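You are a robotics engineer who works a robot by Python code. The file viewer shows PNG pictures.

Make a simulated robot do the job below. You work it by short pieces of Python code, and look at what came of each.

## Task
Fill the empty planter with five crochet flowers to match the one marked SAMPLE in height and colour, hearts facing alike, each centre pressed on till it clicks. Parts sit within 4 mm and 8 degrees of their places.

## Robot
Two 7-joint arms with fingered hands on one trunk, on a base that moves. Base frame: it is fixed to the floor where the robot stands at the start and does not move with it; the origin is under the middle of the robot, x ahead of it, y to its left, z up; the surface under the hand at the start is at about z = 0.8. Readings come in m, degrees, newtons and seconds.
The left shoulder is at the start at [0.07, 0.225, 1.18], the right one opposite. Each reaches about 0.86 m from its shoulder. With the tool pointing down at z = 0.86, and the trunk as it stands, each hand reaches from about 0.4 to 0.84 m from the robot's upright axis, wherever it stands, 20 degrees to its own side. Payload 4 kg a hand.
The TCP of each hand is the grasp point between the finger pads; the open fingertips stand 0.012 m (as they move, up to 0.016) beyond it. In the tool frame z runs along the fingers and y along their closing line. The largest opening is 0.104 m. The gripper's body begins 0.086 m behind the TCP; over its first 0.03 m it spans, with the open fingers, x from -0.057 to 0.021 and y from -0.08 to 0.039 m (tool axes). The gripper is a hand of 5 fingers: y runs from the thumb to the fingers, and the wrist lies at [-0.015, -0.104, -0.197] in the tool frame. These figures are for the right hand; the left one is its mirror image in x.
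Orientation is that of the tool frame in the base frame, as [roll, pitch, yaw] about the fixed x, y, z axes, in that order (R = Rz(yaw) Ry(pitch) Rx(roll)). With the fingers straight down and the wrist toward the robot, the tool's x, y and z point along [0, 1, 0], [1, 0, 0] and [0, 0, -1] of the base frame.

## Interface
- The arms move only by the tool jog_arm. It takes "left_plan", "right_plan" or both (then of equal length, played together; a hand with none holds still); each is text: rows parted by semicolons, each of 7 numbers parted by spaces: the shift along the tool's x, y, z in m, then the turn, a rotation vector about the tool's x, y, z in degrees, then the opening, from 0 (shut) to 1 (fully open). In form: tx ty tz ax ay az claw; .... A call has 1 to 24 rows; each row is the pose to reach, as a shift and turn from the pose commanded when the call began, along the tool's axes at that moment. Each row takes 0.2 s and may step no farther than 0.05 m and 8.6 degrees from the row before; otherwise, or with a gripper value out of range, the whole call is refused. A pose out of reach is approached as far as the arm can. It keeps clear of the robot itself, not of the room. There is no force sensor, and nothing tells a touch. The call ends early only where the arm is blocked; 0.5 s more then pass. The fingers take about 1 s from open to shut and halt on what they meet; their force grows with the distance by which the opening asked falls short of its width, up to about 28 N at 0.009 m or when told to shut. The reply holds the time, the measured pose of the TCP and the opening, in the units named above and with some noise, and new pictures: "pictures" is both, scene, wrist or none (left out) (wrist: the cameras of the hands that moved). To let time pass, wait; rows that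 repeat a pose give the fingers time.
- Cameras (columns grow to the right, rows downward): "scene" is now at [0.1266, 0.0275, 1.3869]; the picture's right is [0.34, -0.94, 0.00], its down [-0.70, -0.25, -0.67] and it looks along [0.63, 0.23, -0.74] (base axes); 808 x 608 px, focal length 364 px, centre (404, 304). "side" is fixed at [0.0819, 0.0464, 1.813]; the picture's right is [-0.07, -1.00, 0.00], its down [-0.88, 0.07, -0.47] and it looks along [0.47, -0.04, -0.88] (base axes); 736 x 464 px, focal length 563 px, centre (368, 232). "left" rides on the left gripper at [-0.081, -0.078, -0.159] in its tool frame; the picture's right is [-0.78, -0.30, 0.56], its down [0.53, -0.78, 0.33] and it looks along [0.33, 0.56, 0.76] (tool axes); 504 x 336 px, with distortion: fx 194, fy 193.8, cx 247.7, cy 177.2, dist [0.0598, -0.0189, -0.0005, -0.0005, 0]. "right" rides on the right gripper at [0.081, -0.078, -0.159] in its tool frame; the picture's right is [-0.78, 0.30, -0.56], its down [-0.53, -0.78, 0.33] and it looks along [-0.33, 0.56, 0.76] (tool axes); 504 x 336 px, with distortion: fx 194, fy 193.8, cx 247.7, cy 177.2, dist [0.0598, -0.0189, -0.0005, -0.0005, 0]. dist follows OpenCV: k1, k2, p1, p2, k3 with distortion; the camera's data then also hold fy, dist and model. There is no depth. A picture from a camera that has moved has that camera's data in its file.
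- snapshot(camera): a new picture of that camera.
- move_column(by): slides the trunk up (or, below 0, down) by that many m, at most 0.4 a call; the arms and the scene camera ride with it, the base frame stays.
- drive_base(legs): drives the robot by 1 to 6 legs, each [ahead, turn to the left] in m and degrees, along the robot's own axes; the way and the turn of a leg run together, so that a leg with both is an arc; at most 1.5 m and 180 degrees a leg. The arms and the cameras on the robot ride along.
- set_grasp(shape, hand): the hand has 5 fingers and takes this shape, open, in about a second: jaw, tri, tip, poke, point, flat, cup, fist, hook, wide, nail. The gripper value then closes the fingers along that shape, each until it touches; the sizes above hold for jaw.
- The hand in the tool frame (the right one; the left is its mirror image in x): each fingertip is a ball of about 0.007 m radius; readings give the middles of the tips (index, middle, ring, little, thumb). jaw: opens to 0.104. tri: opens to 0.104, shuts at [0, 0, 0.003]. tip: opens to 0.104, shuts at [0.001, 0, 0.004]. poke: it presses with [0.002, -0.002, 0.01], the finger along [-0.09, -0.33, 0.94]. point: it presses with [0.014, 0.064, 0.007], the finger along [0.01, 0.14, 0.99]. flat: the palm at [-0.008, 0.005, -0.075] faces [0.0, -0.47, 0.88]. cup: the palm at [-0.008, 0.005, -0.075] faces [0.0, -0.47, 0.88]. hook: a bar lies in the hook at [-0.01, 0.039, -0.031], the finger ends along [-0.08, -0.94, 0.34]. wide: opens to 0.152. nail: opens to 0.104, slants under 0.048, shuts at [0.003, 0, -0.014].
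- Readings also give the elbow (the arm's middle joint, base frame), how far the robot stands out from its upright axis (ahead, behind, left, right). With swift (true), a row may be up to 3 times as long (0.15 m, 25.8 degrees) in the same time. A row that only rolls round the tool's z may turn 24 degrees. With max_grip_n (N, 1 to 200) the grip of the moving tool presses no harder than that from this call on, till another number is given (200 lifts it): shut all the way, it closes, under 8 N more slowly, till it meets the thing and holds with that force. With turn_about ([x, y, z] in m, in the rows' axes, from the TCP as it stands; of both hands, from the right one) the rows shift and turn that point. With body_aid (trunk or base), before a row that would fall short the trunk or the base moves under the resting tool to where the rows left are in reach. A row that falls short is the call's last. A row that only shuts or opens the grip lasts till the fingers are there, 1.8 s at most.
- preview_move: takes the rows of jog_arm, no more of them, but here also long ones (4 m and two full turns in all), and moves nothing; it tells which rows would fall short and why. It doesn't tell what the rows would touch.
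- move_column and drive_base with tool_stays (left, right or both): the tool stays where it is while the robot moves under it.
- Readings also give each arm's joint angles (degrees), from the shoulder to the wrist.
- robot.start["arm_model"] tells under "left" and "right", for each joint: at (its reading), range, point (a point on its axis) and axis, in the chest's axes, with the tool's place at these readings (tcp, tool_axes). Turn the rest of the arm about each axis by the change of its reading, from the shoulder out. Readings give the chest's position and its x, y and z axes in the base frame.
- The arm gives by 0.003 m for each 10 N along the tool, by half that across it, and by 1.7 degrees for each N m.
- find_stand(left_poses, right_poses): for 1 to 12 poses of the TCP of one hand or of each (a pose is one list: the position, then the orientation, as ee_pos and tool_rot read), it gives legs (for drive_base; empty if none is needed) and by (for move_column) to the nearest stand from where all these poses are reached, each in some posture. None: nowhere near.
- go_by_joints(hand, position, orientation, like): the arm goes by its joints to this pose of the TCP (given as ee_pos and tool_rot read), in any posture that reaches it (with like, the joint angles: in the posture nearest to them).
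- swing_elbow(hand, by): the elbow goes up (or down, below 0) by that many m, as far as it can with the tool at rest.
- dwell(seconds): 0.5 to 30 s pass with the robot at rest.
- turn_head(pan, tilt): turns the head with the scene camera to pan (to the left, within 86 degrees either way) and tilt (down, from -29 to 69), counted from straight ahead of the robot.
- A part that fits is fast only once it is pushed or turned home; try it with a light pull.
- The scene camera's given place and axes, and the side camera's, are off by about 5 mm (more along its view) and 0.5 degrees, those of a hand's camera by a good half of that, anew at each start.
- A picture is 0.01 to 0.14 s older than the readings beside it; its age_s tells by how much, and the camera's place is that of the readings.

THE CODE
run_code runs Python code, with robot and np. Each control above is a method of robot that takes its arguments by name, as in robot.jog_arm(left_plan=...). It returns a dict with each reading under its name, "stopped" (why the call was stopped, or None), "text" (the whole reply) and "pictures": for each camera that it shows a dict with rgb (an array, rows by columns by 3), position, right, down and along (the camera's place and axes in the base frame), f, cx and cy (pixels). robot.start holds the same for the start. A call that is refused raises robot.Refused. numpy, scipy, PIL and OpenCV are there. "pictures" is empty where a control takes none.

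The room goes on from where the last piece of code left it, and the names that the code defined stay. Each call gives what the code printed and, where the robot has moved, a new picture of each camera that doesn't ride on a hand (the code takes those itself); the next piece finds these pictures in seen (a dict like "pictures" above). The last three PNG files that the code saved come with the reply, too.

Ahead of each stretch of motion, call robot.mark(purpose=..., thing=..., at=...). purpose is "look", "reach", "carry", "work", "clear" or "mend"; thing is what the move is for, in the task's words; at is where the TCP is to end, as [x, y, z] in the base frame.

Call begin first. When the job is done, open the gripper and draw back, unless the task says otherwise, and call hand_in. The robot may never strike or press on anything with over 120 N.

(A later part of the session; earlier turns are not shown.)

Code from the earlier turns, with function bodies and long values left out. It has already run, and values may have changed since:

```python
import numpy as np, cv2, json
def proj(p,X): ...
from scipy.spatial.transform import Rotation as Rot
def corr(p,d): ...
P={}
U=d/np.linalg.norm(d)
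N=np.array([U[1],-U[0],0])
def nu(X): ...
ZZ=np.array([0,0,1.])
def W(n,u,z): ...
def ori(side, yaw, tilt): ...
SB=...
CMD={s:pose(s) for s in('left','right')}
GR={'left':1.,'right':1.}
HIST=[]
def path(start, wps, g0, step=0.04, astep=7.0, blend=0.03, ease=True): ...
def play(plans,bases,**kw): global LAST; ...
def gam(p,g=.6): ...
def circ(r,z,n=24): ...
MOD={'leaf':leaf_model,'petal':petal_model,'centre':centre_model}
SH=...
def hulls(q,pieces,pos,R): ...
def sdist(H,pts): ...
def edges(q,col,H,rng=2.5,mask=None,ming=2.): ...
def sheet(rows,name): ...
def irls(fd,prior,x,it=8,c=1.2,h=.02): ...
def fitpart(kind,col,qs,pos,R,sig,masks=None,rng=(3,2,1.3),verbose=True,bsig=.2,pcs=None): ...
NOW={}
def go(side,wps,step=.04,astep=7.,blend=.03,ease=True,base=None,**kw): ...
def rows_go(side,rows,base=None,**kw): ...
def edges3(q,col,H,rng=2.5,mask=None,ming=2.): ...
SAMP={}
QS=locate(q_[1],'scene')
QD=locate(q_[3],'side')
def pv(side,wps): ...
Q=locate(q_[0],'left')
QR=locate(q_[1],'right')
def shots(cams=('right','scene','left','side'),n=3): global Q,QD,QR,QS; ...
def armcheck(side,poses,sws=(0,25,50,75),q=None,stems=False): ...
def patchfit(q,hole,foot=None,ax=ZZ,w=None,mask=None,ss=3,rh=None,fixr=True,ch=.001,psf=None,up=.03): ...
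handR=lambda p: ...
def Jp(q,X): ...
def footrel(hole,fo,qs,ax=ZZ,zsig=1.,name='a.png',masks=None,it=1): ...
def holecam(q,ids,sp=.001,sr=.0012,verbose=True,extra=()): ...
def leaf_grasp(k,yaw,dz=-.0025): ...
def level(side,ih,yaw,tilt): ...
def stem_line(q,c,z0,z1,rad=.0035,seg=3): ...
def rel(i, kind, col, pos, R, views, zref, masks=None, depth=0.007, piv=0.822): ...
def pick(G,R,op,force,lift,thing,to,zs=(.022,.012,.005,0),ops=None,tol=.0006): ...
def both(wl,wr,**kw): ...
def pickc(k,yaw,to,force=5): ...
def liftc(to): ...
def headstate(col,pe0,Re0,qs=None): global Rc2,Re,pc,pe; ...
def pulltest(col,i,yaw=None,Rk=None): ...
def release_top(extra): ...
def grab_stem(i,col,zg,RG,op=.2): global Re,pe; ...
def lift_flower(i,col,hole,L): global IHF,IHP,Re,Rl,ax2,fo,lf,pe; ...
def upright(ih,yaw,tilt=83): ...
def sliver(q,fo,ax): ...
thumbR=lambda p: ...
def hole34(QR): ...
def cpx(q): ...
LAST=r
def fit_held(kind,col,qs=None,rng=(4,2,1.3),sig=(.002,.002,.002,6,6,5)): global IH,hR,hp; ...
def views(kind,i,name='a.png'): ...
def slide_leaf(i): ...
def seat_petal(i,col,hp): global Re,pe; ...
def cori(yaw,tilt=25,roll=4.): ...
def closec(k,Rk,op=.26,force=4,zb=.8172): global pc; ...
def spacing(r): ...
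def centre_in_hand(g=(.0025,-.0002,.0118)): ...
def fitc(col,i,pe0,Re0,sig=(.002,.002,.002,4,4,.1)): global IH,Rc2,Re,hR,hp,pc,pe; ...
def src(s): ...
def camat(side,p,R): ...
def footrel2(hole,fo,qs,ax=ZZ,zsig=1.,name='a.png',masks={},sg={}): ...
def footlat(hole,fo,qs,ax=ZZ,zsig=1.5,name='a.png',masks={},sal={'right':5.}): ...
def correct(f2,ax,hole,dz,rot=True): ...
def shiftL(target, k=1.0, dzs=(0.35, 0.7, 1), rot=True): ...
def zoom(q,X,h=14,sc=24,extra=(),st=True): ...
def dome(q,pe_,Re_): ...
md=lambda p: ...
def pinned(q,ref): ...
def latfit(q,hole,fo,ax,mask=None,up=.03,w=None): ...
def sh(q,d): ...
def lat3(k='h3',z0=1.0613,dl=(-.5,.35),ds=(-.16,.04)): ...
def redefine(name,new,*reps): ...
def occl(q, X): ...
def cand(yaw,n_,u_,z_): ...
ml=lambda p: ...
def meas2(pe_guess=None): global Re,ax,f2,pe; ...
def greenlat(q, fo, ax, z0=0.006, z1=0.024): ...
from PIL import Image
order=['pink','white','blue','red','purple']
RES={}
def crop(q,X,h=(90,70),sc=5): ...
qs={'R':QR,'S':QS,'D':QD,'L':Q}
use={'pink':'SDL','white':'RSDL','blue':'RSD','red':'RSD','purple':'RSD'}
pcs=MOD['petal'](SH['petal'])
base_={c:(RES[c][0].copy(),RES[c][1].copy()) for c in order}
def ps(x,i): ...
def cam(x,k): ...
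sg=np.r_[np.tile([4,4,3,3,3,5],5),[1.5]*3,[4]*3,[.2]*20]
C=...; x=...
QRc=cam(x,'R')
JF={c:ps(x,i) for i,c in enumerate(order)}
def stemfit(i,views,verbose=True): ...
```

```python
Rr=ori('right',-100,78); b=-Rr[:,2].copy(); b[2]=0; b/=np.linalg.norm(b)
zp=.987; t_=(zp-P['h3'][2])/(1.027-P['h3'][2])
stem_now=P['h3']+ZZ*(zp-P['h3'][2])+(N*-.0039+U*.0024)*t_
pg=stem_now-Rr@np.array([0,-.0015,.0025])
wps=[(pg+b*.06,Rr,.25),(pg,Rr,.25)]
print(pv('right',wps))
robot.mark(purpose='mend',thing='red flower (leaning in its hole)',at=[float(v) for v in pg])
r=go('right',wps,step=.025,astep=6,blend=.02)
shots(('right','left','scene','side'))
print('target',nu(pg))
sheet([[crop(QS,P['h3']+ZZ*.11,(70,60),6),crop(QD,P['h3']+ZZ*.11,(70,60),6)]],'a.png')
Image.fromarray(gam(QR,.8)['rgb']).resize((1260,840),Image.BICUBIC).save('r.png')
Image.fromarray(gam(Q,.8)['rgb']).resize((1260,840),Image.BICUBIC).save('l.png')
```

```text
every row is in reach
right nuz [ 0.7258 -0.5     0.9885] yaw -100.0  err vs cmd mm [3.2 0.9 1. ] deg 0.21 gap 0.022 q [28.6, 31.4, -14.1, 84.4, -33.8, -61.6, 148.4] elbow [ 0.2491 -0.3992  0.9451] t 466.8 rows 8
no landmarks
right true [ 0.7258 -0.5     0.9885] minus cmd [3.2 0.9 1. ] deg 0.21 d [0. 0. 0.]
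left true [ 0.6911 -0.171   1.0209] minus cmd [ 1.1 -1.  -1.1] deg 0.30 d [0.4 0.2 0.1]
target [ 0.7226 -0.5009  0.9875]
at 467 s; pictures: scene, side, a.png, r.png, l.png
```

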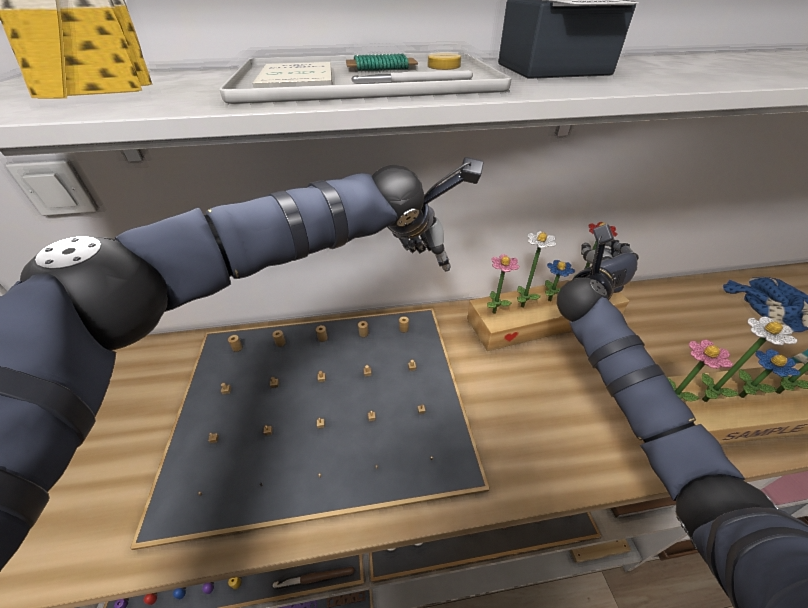

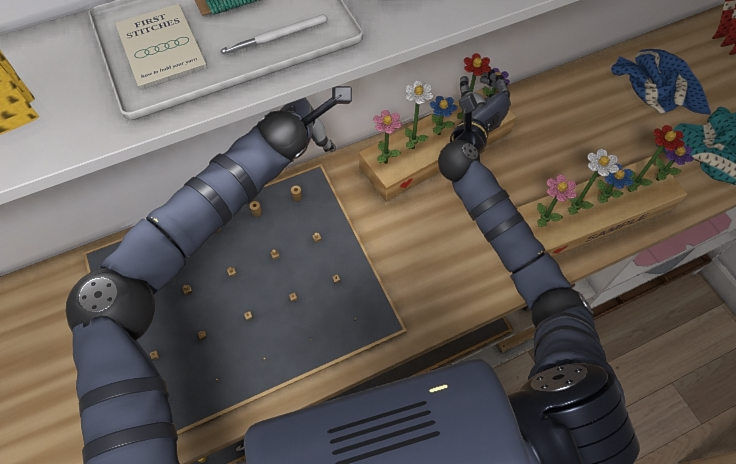

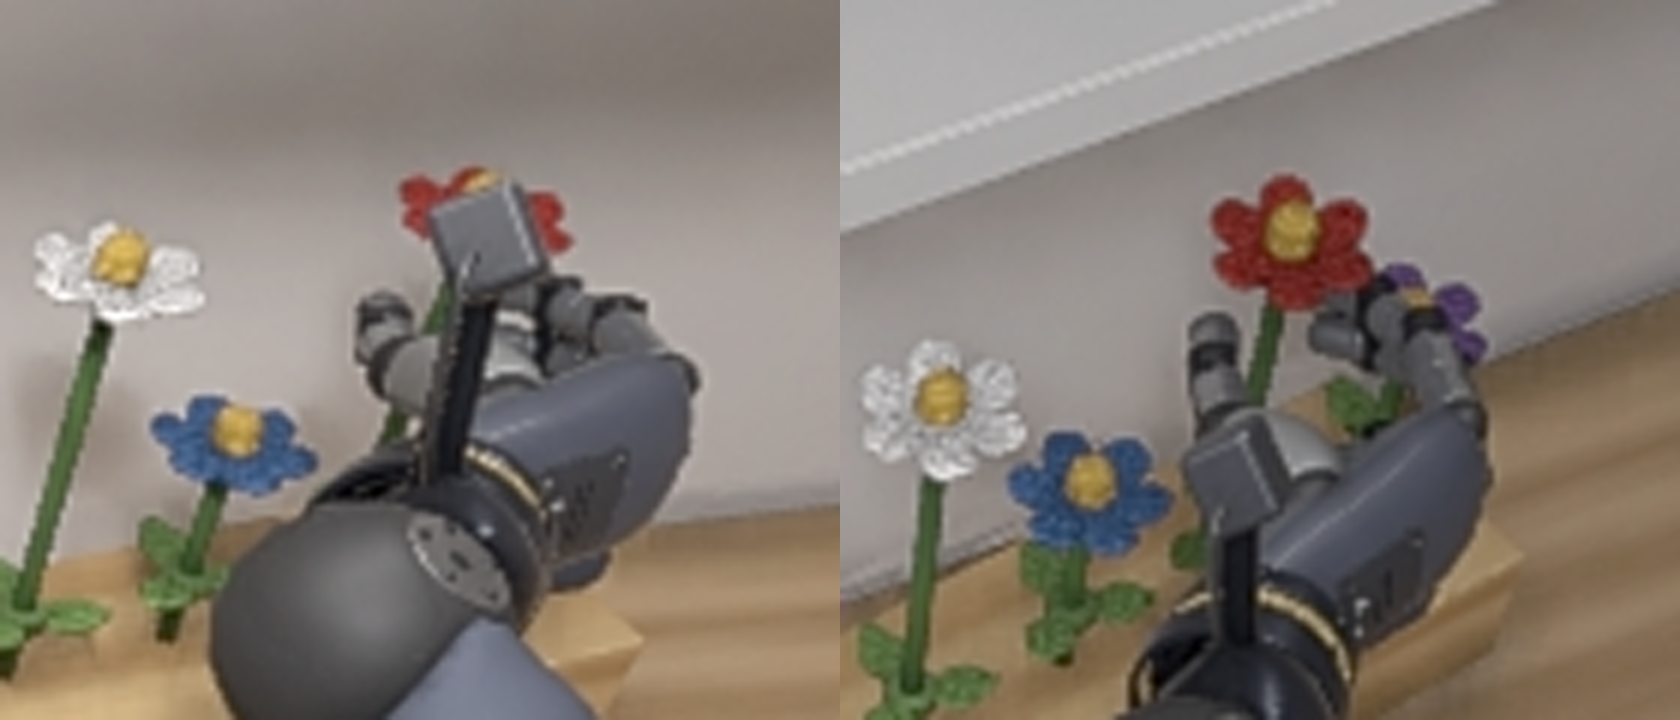

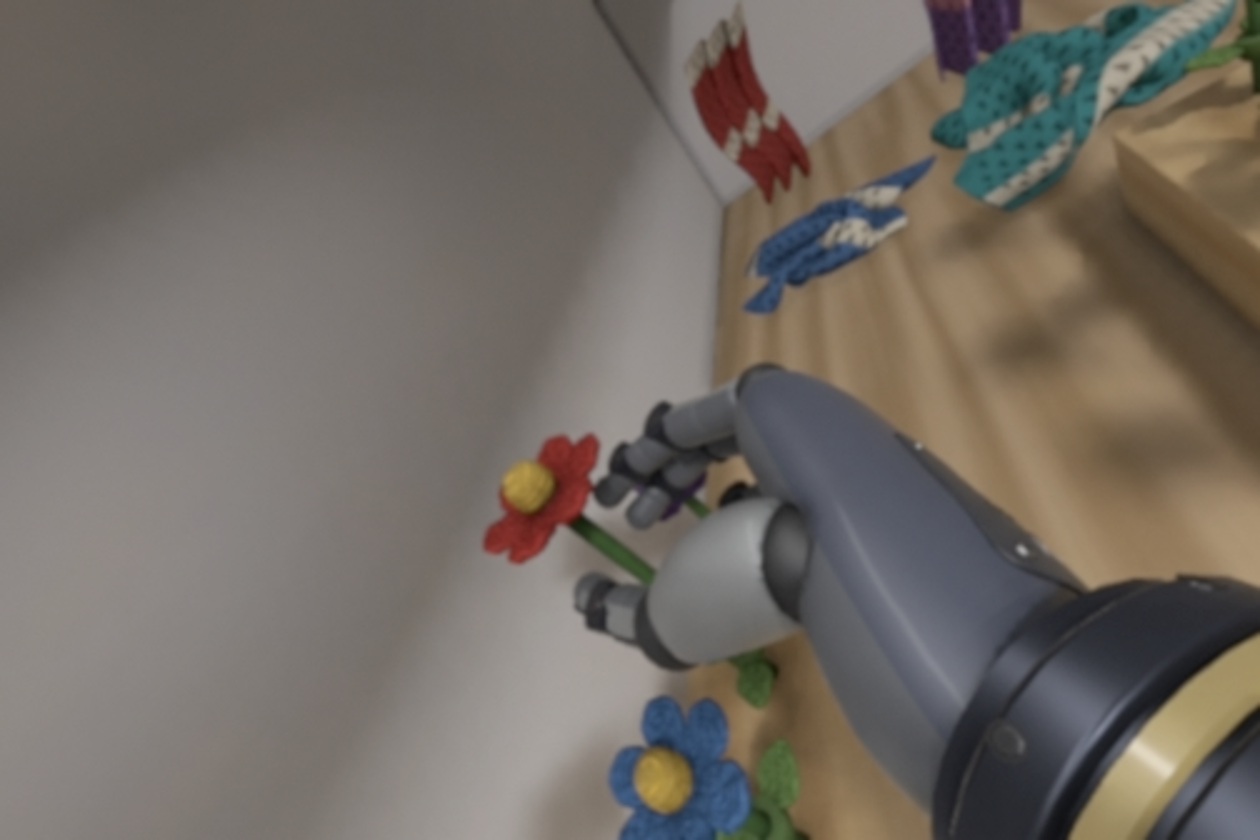

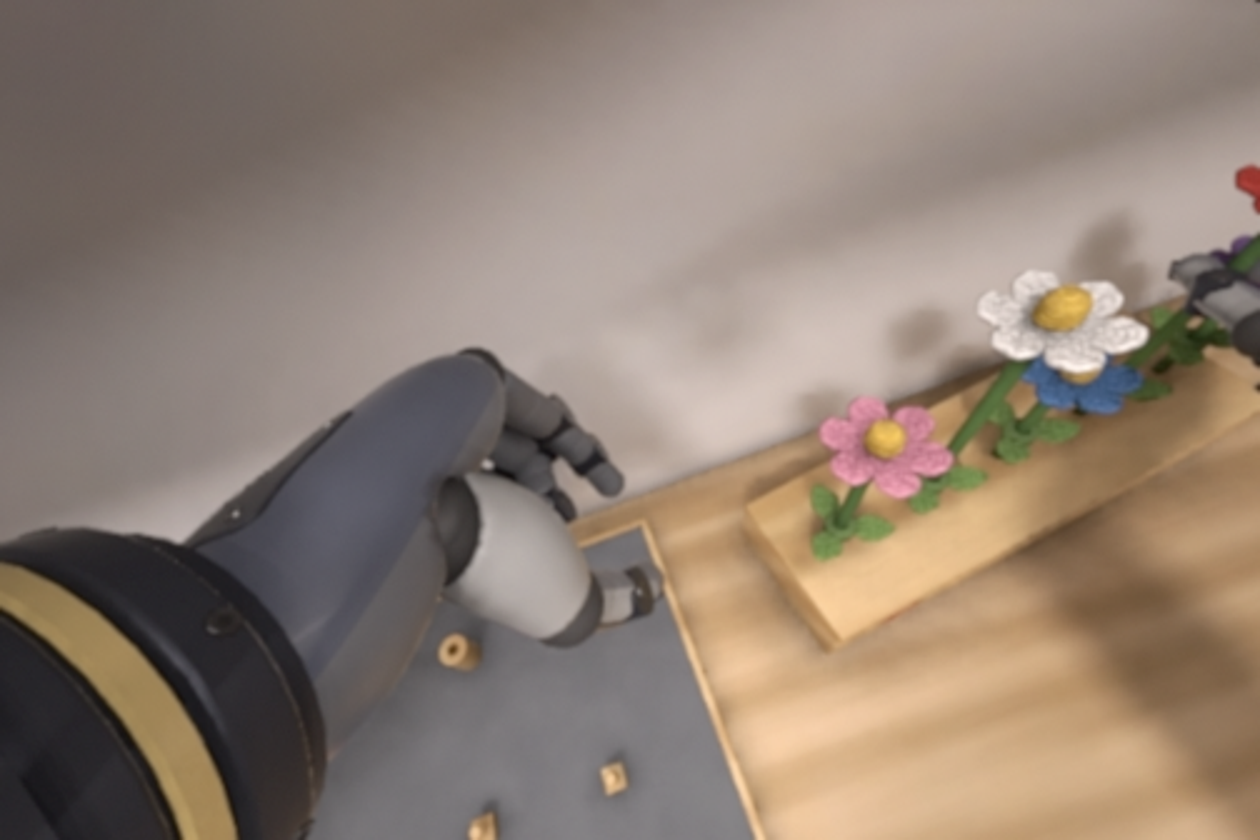

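```python
pr_,Rr_,_=fitpart('petal','red',[QD],JF['red'][0],JF['red'][1],[.004,.004,.0001,1,1,5],rng=(4,2,1.3))
ph,Rh,_=fitpart('petal','red',[QR],JF['red'][0],JF['red'][1],[.004,.004,.003,1,1,3],rng=(5,2,1.3))
pbh,_,_=fitpart('petal','blue',[QR],JF['blue'][0],JF['blue'][1],[.004,.004,.003,1,1,3],rng=(5,2,1.3))
print('red in wrist minus world',(nu(ph-JF['red'][0])*1000).round(1),'blue',(nu(pbh-JF['blue'][0])*1000).round(1))
pt,Rt=NOW['right']
s_=ph+(stem_now-JF['red'][0]); 
print('stem in tool mm',(Rt.T@(s_-pt)*1000).round(1))
print(LAST['right_fingertips'])
REDREF=(nu(pr_),)
def trackref(): 
    return {k:robot.snapshot(camera=k)['pictures'][k]['rgb'].astype(float) for k in ('left','side')}
REF0=trackref(); Q0,QD0,QR0=Q,QD,QR
```

```text
petal nuz [ 0.7235 -0.499   1.0277] head -25.2 axis [-0.053  0.019  0.998] n [71] rms 0.19 sd [0.23 0.18 0.1  0.68 0.68 0.71] bias [-0.16]
petal nuz [ 0.7262 -0.4986  1.0264] head -25.2 axis [-0.033  0.02   0.999] n [132] rms 0.32 sd [0.91 0.28 0.48 0.23 0.28 0.35] bias [0.11]
petal nuz [ 0.719  -0.432   0.9472] head -5.5 axis [ 0.008 -0.008  1.   ] n [144] rms 0.23 sd [0.67 0.08 0.91 0.38 0.4  0.2 ] bias [-0.04]
red in wrist minus world [ 2.5  0.5 -1.3] blue [ 0.8  1.8 -0.2]
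stem in tool mm [-2.3 -1.   2.3]
[[0.0097, 0.0201, 0.0043], [-0.0089, 0.0203, 0.0056], [-0.0249, -0.008, -0.0562], [-0.0362, -0.0079, -0.0633], [-0.0002, -0.0213, 0.0038]]
at 467 s; pictures: none, as the robot has not moved
```

```python
pc,Rc_=CMD['right']; d=(N*.0031-U*.0019)
robot.mark(purpose='mend',thing='red flower (stand it upright)',at=[float(v) for v in pt+d])
r=rows_go('right',[(pc,Rc_,0),(pc+d*.5,Rc_,0),(pc+d,Rc_,0)],base=CMD['right'],max_grip_n=3)
shots(('right','left','scene','side'))
def redlean():
    p_=JF['red'][0].copy(); p_[2]=1.027
    p2,R2,_=fitpart('petal','red',[QD],p_,JF['red'][1],[.005,.005,.0001,3,3,5],rng=(4,2,1.3),verbose=False)
    print('side: head off hole',((nu(p2)-nu(P['h3']))[:2]*1000).round(1),'axis',nu(R2[:,2]).round(3))
    ph2,Rh2,_=fitpart('petal','red',[QR],ph,Rh,[.004,.004,.002,2,2,3],rng=(5,2,1.3),verbose=False)
    pb2,_,_=fitpart('petal','blue',[QR],pbh,JF['blue'][1],[.004,.004,.002,1,1,3],rng=(5,2,1.3),verbose=False)
    print('wrist: red moved',(nu(ph2-ph)*1000).round(1),'blue moved',(nu(pb2-pbh)*1000).round(1),'axis',nu(Rh2[:,2]).round(3))
redlean()
print(LAST['right_fingertips'])
sheet([[crop(QD0,P['h3']+ZZ*.13,(50,40),7),crop(QD,P['h3']+ZZ*.13,(50,40),7)],[crop(QR0,P['h3']+ZZ*.13,(50,40),7),crop(QR,P['h3']+ZZ*.13,(50,40),7)]],'a.png')
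```

```text
right nuz [ 0.7271 -0.5024  0.9895] yaw -100.0  err vs cmd mm [1.4 0.4 2. ] deg 0.22 gap 0.0039 q [29.0, 31.4, -14.1, 83.7, -33.6, -61.2, 148.3] elbow [ 0.2526 -0.4     0.9444] t 468.9 rows 3
no landmarks
right true [ 0.7271 -0.5024  0.9895] minus cmd [1.4 0.4 2. ] deg 0.22 d [0. 0. 0.]
left true [ 0.6912 -0.171   1.0208] minus cmd [ 1.2 -1.  -1.2] deg 0.30 d [0.4 0.3 0.1]
side: head off hole [ 1.4 -4.7] axis [-0.007 -0.024  1.   ]
wrist: red moved [ 3.4 -6.2  1.1] blue moved [-1.1 -0.2  0.1] axis [-0.012 -0.01   1.   ]
[[0.0093, 0.0085, 0.004], [-0.0086, 0.009, 0.0038], [-0.0251, -0.0064, -0.0605], [-0.0372, -0.0085, -0.0655], [0.0005, -0.011, 0.0036]]
at 469 s; pictures: scene, side, a.png
```

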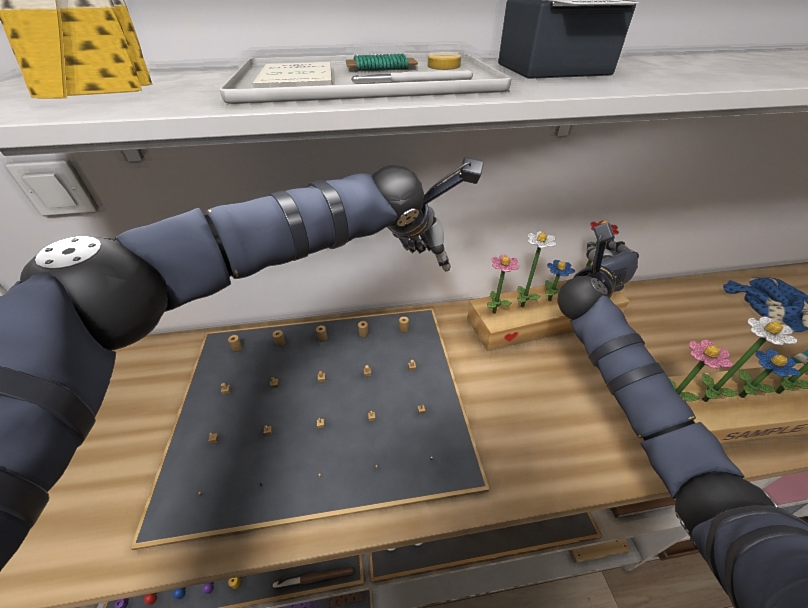

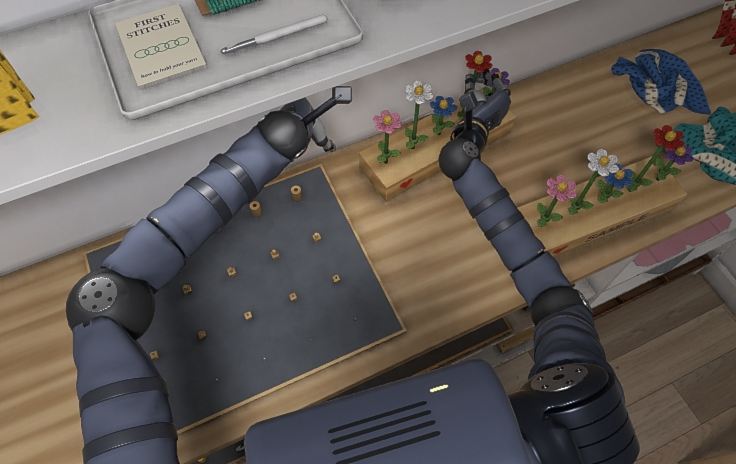

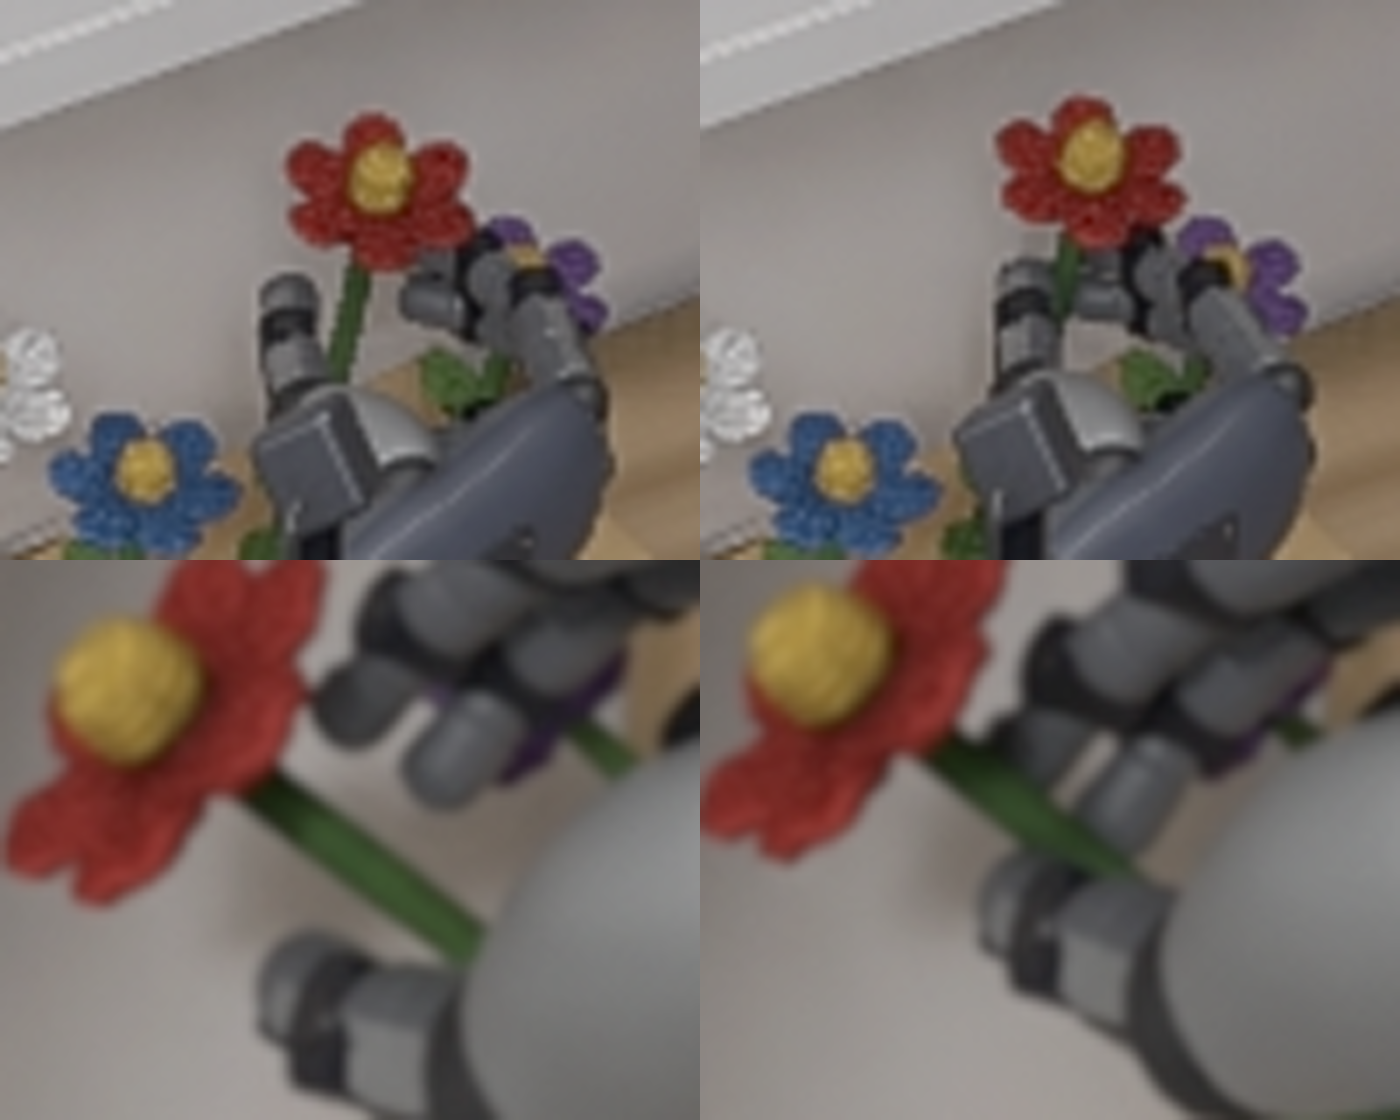

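```python
pc,Rc_=CMD['right']; d=(-N*.0005+U*.0028-ZZ*.0008)
robot.mark(purpose='mend',thing='red flower (stand it upright)',at=[float(v) for v in NOW['right'][0]+d])
r=rows_go('right',[(pc+d*.6,Rc_,0),(pc+d,Rc_,0)],base=CMD['right'])
shots(('right','left','scene','side'))
redlean()
print(LAST['right_fingertips'])
```

```text
right nuz [ 0.7263 -0.5001  0.9877] yaw -100.0  err vs cmd mm [ 1.2 -0.1  1. ] deg 0.18 gap 0.0039 q [28.9, 31.1, -14.2, 84.0, -33.9, -61.5, 148.3] elbow [ 0.251  -0.397   0.9457] t 469.5 rows 2
no landmarks
right true [ 0.7263 -0.5001  0.9877] minus cmd [ 1.2 -0.1  1. ] deg 0.18 d [0. 0. 0.]
left true [ 0.6911 -0.171   1.0208] minus cmd [ 1.1 -1.  -1.2] deg 0.30 d [0.4 0.3 0.1]
side: head off hole [ 0.4 -0.7] axis [-0.008 -0.006  1.   ]
wrist: red moved [ 2.2 -3.  -0.5] blue moved [-1.7 -0.9 -0.2] axis [-0.01   0.006  1.   ]
[[0.0093, 0.0085, 0.004], [-0.0086, 0.009, 0.0038], [-0.0251, -0.0064, -0.0605], [-0.0372, -0.0085, -0.0655], [0.0005, -0.011, 0.0036]]
at 470 s; pictures: scene, side
```

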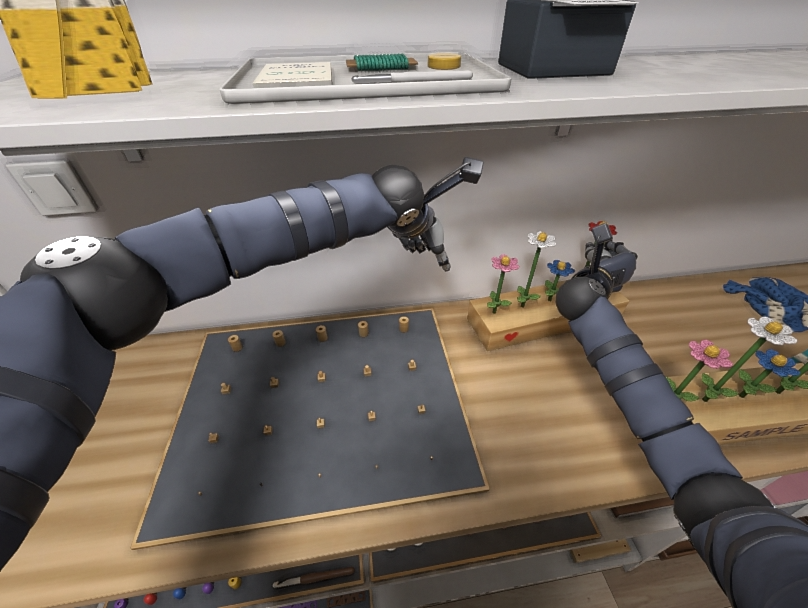

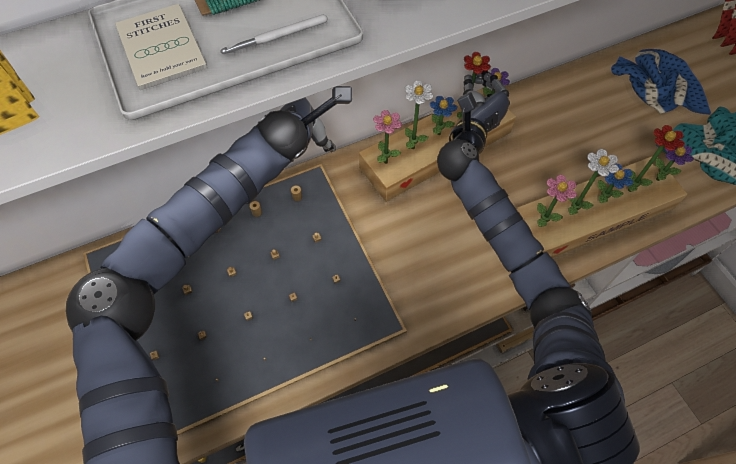

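```python
pc,Rc_=CMD['right']
robot.mark(purpose='clear',thing='red flower',at=[float(v) for v in NOW['right'][0]])
r=rows_go('right',[(pc,Rc_,.25)],base=CMD['right'])
shots(('right','left','scene','side'))
redlean()
sheet([[crop(QD0,P['h3']+ZZ*.13,(50,40),7),crop(QD,P['h3']+ZZ*.13,(50,40),7)],[crop(QR0,P['h3']+ZZ*.13,(50,40),7),crop(QR,P['h3']+ZZ*.13,(50,40),7)]],'a.png')
```

```text
right nuz [ 0.7264 -0.5     0.9876] yaw -100.0  err vs cmd mm [ 1.2 -0.1  0.8] deg 0.16 gap 0.026 q [28.9, 31.1, -14.2, 84.0, -33.9, -61.5, 148.3] elbow [ 0.251  -0.397   0.9457] t 471.0 rows 1
no landmarks
right true [ 0.7264 -0.5     0.9876] minus cmd [ 1.2 -0.1  0.8] deg 0.16 d [0. 0. 0.]
left true [ 0.6911 -0.171   1.0208] minus cmd [ 1.1 -1.  -1.2] deg 0.30 d [0.4 0.2 0.1]
side: head off hole [-0.2 -0.2] axis [-0.02  -0.006  1.   ]
wrist: red moved [ 2.7 -3.7 -1.1] blue moved [-1.5 -0.9 -0.3] axis [-0.013  0.004  1.   ]
at 471 s; pictures: scene, side, a.png
```

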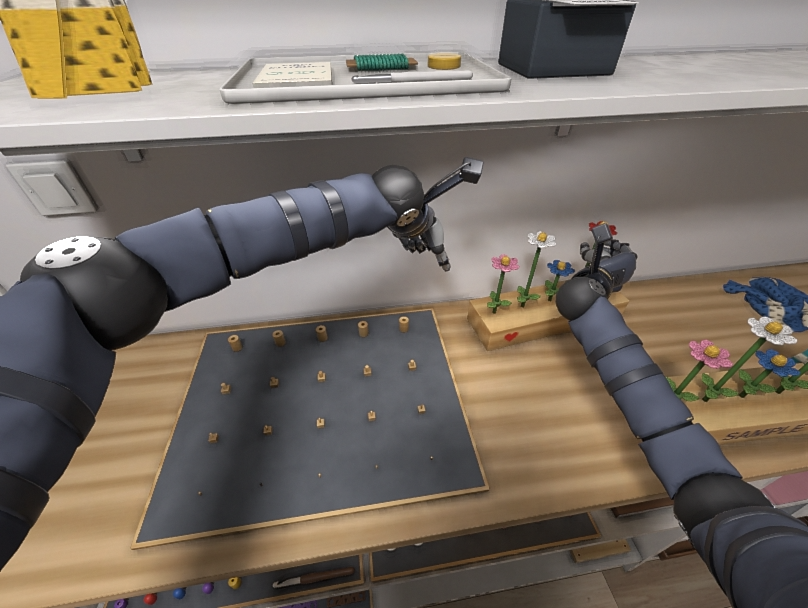

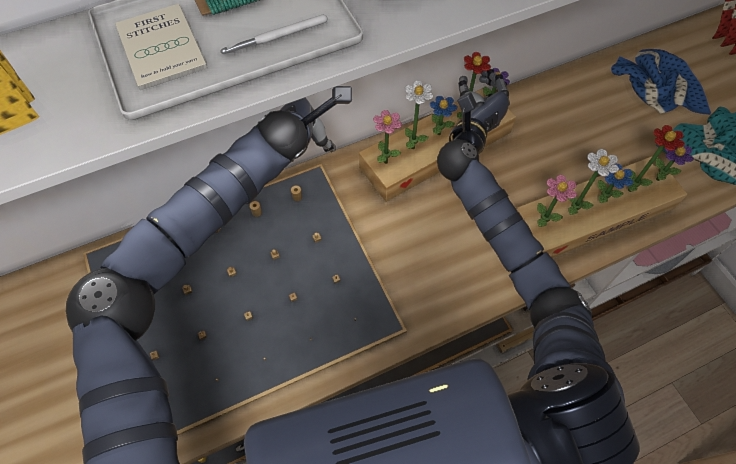

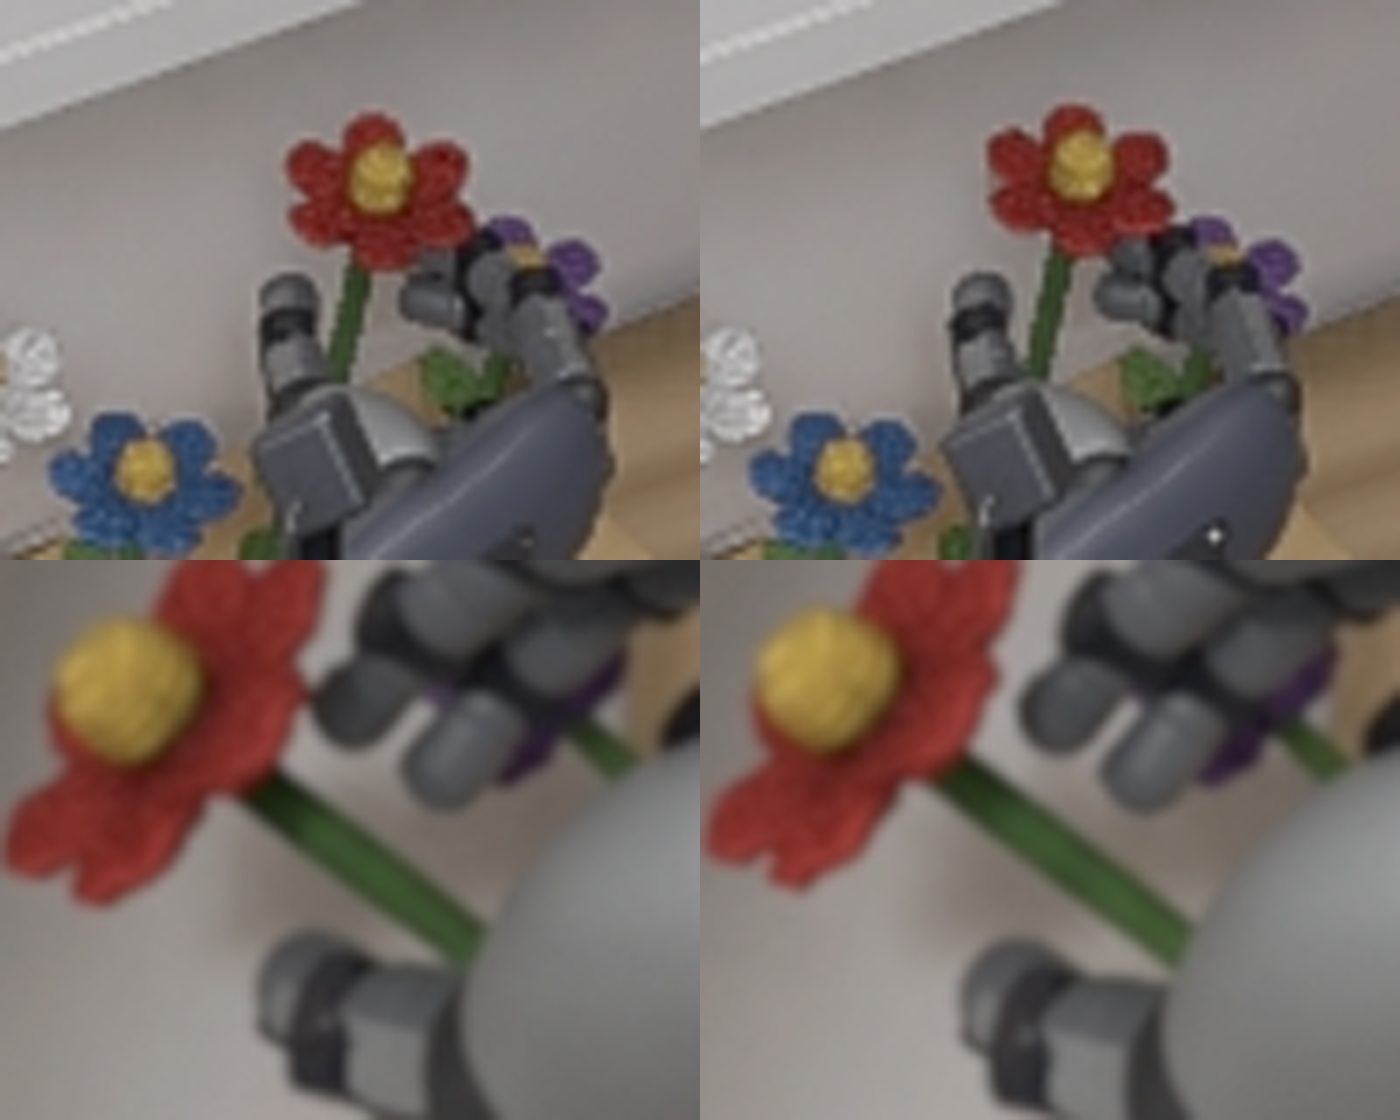

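```python
pt,Rt=NOW['right']
wr=[(pt+b*.07,Rt,.25),(W(.56,-.36,1.0),ori('right',-85,65),1.0)]
wl=[(W(.56,.03,1.0),ori('left',0,25),1.0)]
rr_=path(NOW['right'],wr,GR['right'],.03,6,.025); rl_=path(NOW['left'],wl,GR['left'],.03,6,.025)
print(len(rr_),len(rl_)); print(pv('right',rr_)); print(pv('left',rl_))
armcheck('right',[(w[0],w[1]) for w in rr_[::2]]+[wr[-1][:2]],sws=(25,50,75))
armcheck('left',[wl[0][:2]],sws=(25,50,75,100))
print(nu(np.array(LAST['left_elbow'])))
for w in rr_: print(nu(w[0]),round(w[2],2))
```

```text
10 10
every row is in reach
every row is in reach
[ 0.713  -0.4977  0.9876] sw25 q2 24 q7 140 bench 0.087 sample 0.070 | sw50 q2 40 q7 157 bench 0.112 sample 0.043 | sw75 q2 53 q7 174 bench 0.134 sample 0.026
[ 0.6614 -0.4849  0.988 ] sw25 q2 24 q7 136 bench 0.088 sample 0.080 | sw50 q2 42 q7 154 bench 0.114 sample 0.060 | sw75 q2 58 q7 173 bench 0.136 sample 0.043
[ 0.6258 -0.4463  0.9916] sw25 q2 23 q7 128 bench 0.100 sample 0.107 | sw50 q2 43 q7 148 bench 0.132 sample 0.089 | sw75 q2 61 q7 168 bench 0.152 sample 0.074
[ 0.5929 -0.4032  0.9958] sw25 q2 23 q7 121 bench 0.115 sample 0.141 | sw50 q2 44 q7 142 bench 0.151 sample 0.122 | sw75 q2 63 q7 164 bench 0.170 sample 0.106
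[ 0.5649 -0.3665  0.9994] sw25 q2 23 q7 116 bench 0.129 sample 0.171 | sw50 q2 45 q7 138 bench 0.163 sample 0.148 | sw75 q2 64 q7 160 bench 0.187 sample 0.130
[ 0.56 -0.36  1.  ] sw25 q2 23 q7 115 bench 0.131 sample 0.176 | sw50 q2 45 q7 137 bench 0.165 sample 0.152 | sw75 q2 64 q7 160 bench 0.214 sample 0.133
[0.56 0.03 1.  ] sw25 q2 12 q7 51 bench 0.090 sample 0.585 | sw50 q2 29 q7 69 bench 0.159 sample 0.585 | sw75 q2 40 q7 85 bench 0.246 sample 0.585 | sw100 q2 41 q7 100 bench 0.292 sample 0.585
[0.4289 0.194  1.202 ]
[ 0.713  -0.4977  0.9876] 0.25
[ 0.6862 -0.4929  0.9876] 0.25
[ 0.6614 -0.4849  0.988 ] 0.27
[ 0.6422 -0.4679  0.9895] 0.37
[ 0.6258 -0.4463  0.9916] 0.49
[ 0.6093 -0.4247  0.9937] 0.62
[ 0.5929 -0.4032  0.9958] 0.75
[ 0.5764 -0.3816  0.9979] 0.87
[ 0.5649 -0.3665  0.9994] 0.96
[ 0.56 -0.36  1.  ] 1.0
at 471 s; pictures: scene, side
```

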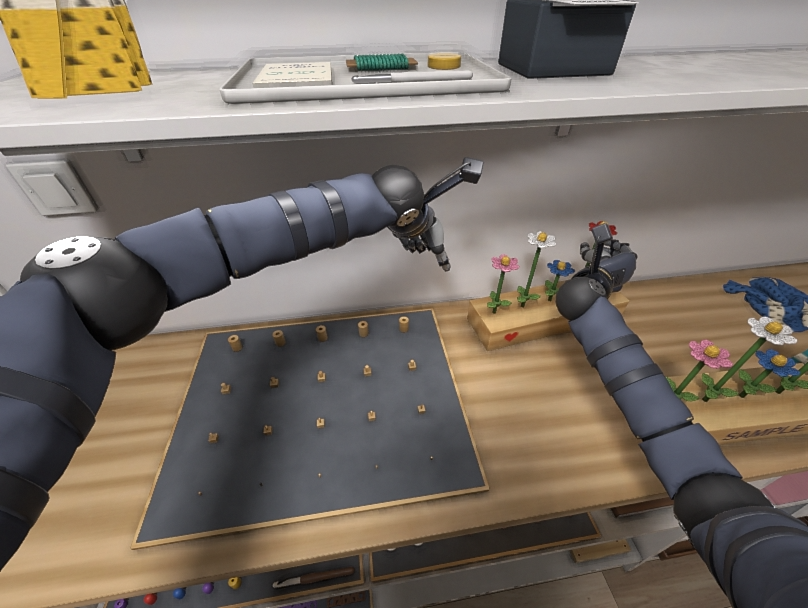

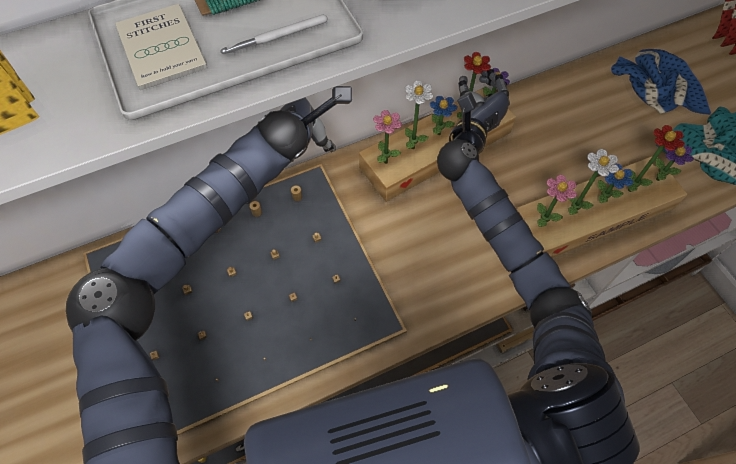

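```python
robot.mark(purpose='clear',thing='filled planter',at=[float(v) for v in wr[-1][0]])
r=play({'right':list(rr_),'left':list(rl_)},{'right':NOW['right'],'left':NOW['left']})
shots(('right','left','scene','side'),n=5)
FIN={}
for i,c in enumerate(order):
    v=JF[c]
    p_,R_,_=fitpart('petal',c,[QS,QD],v[0],v[1],[.004,.004,.003,3,3,5],rng=(4,2,1.3),verbose=False); FIN[c]=(p_,R_)
    sp=nu(SAMP[i][0]) if isinstance(SAMP[i],(tuple,list)) else SAMP[i]
    print(c,nu(p_),'off hole mm',((nu(p_)-nu(P['h%d'%i]))[:2]*1000).round(1),'tilt %.1f'%np.degrees(np.arccos(R_[2,2])),'height minus sample mm %.1f'%((p_[2]-sp[2])*1000))
JF['red']=FIN['red']
stemfit(3,[(QS,.05,.148),(QD,.055,.135),(QR,.05,.15)])
stemfit(1,[(QS,.05,.148),(QD,.055,.135),(QR,.05,.15)])
sheet([[crop(QD,P['h2']+ZZ*.06,(100,75),5),crop(QD,SB[2]+ZZ*.05,(100,75),5)],[crop(QS,P['h2']+ZZ*.06,(100,75),5),crop(QS,SB[1]+ZZ*.03,(100,75),5)]],'a.png')
Image.fromarray(gam(QR,.8)['rgb']).resize((1260,840),Image.BICUBIC).save('r.png')
```

```text
right nuz [ 0.5605 -0.3593  0.9983] yaw -85.1  err vs cmd mm [ 0.5  0.7 -1.7] deg 0.15 gap 0.0977 q [6.1, 38.9, -13.1, 132.4, -18.4, -86.5, 131.3] elbow [ 0.1428 -0.434   0.9308] t 473.5 rows 10
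left nuz [0.5621 0.0305 0.9995] yaw -0.1  err vs cmd mm [ 2.1  0.5 -0.5] deg 0.22 gap 0.1034 q [92.9, 41.7, -95.8, 117.3, 53.7, -57.9, 96.4] elbow [0.3626 0.4225 1.1962] t 473.5 rows 10
no landmarks
right true [ 0.5605 -0.3593  0.9984] minus cmd [ 0.5  0.7 -1.6] deg 0.15 d [0. 0. 0.]
left true [0.5616 0.0305 0.9988] minus cmd [ 1.6  0.5 -1.2] deg 0.20 d [0.1 0.7 0.1]
pink [ 0.7015 -0.2998  0.9868] off hole mm [ 1.3 -0.4] tilt 0.7 height minus sample mm -3.1
white [ 0.7078 -0.3659  1.0292] off hole mm [-1.8  1.1] tilt 0.6 height minus sample mm -1.1
blue [ 0.7183 -0.4337  0.9477] off hole mm [-0.7  0.7] tilt 0.7 height minus sample mm -0.9
red [ 0.7274 -0.5009  1.0281] off hole mm [-0.8  0.7] tilt 1.2 height minus sample mm -0.1
purple [ 0.7374 -0.5682  0.9481] off hole mm [-0.7  0.9] tilt 0.7 height minus sample mm -0.1
red foot [0.1  0.14] top [ 0.82 -0.45] sd [4.25 3.34] n [86, 57, 92] off [-0.21  0.13 -0.09  0.14 -0.29  0.04] rms 0.13
white foot [0.01 0.12] top [ 1.13 -0.51] sd [1.42 0.63] n [84, 50, 80] off [ 0.08  0.11  0.14  0.15 -0.53 -0.01] rms 0.11
at 476 s; pictures: scene, side, a.png, r.png
```

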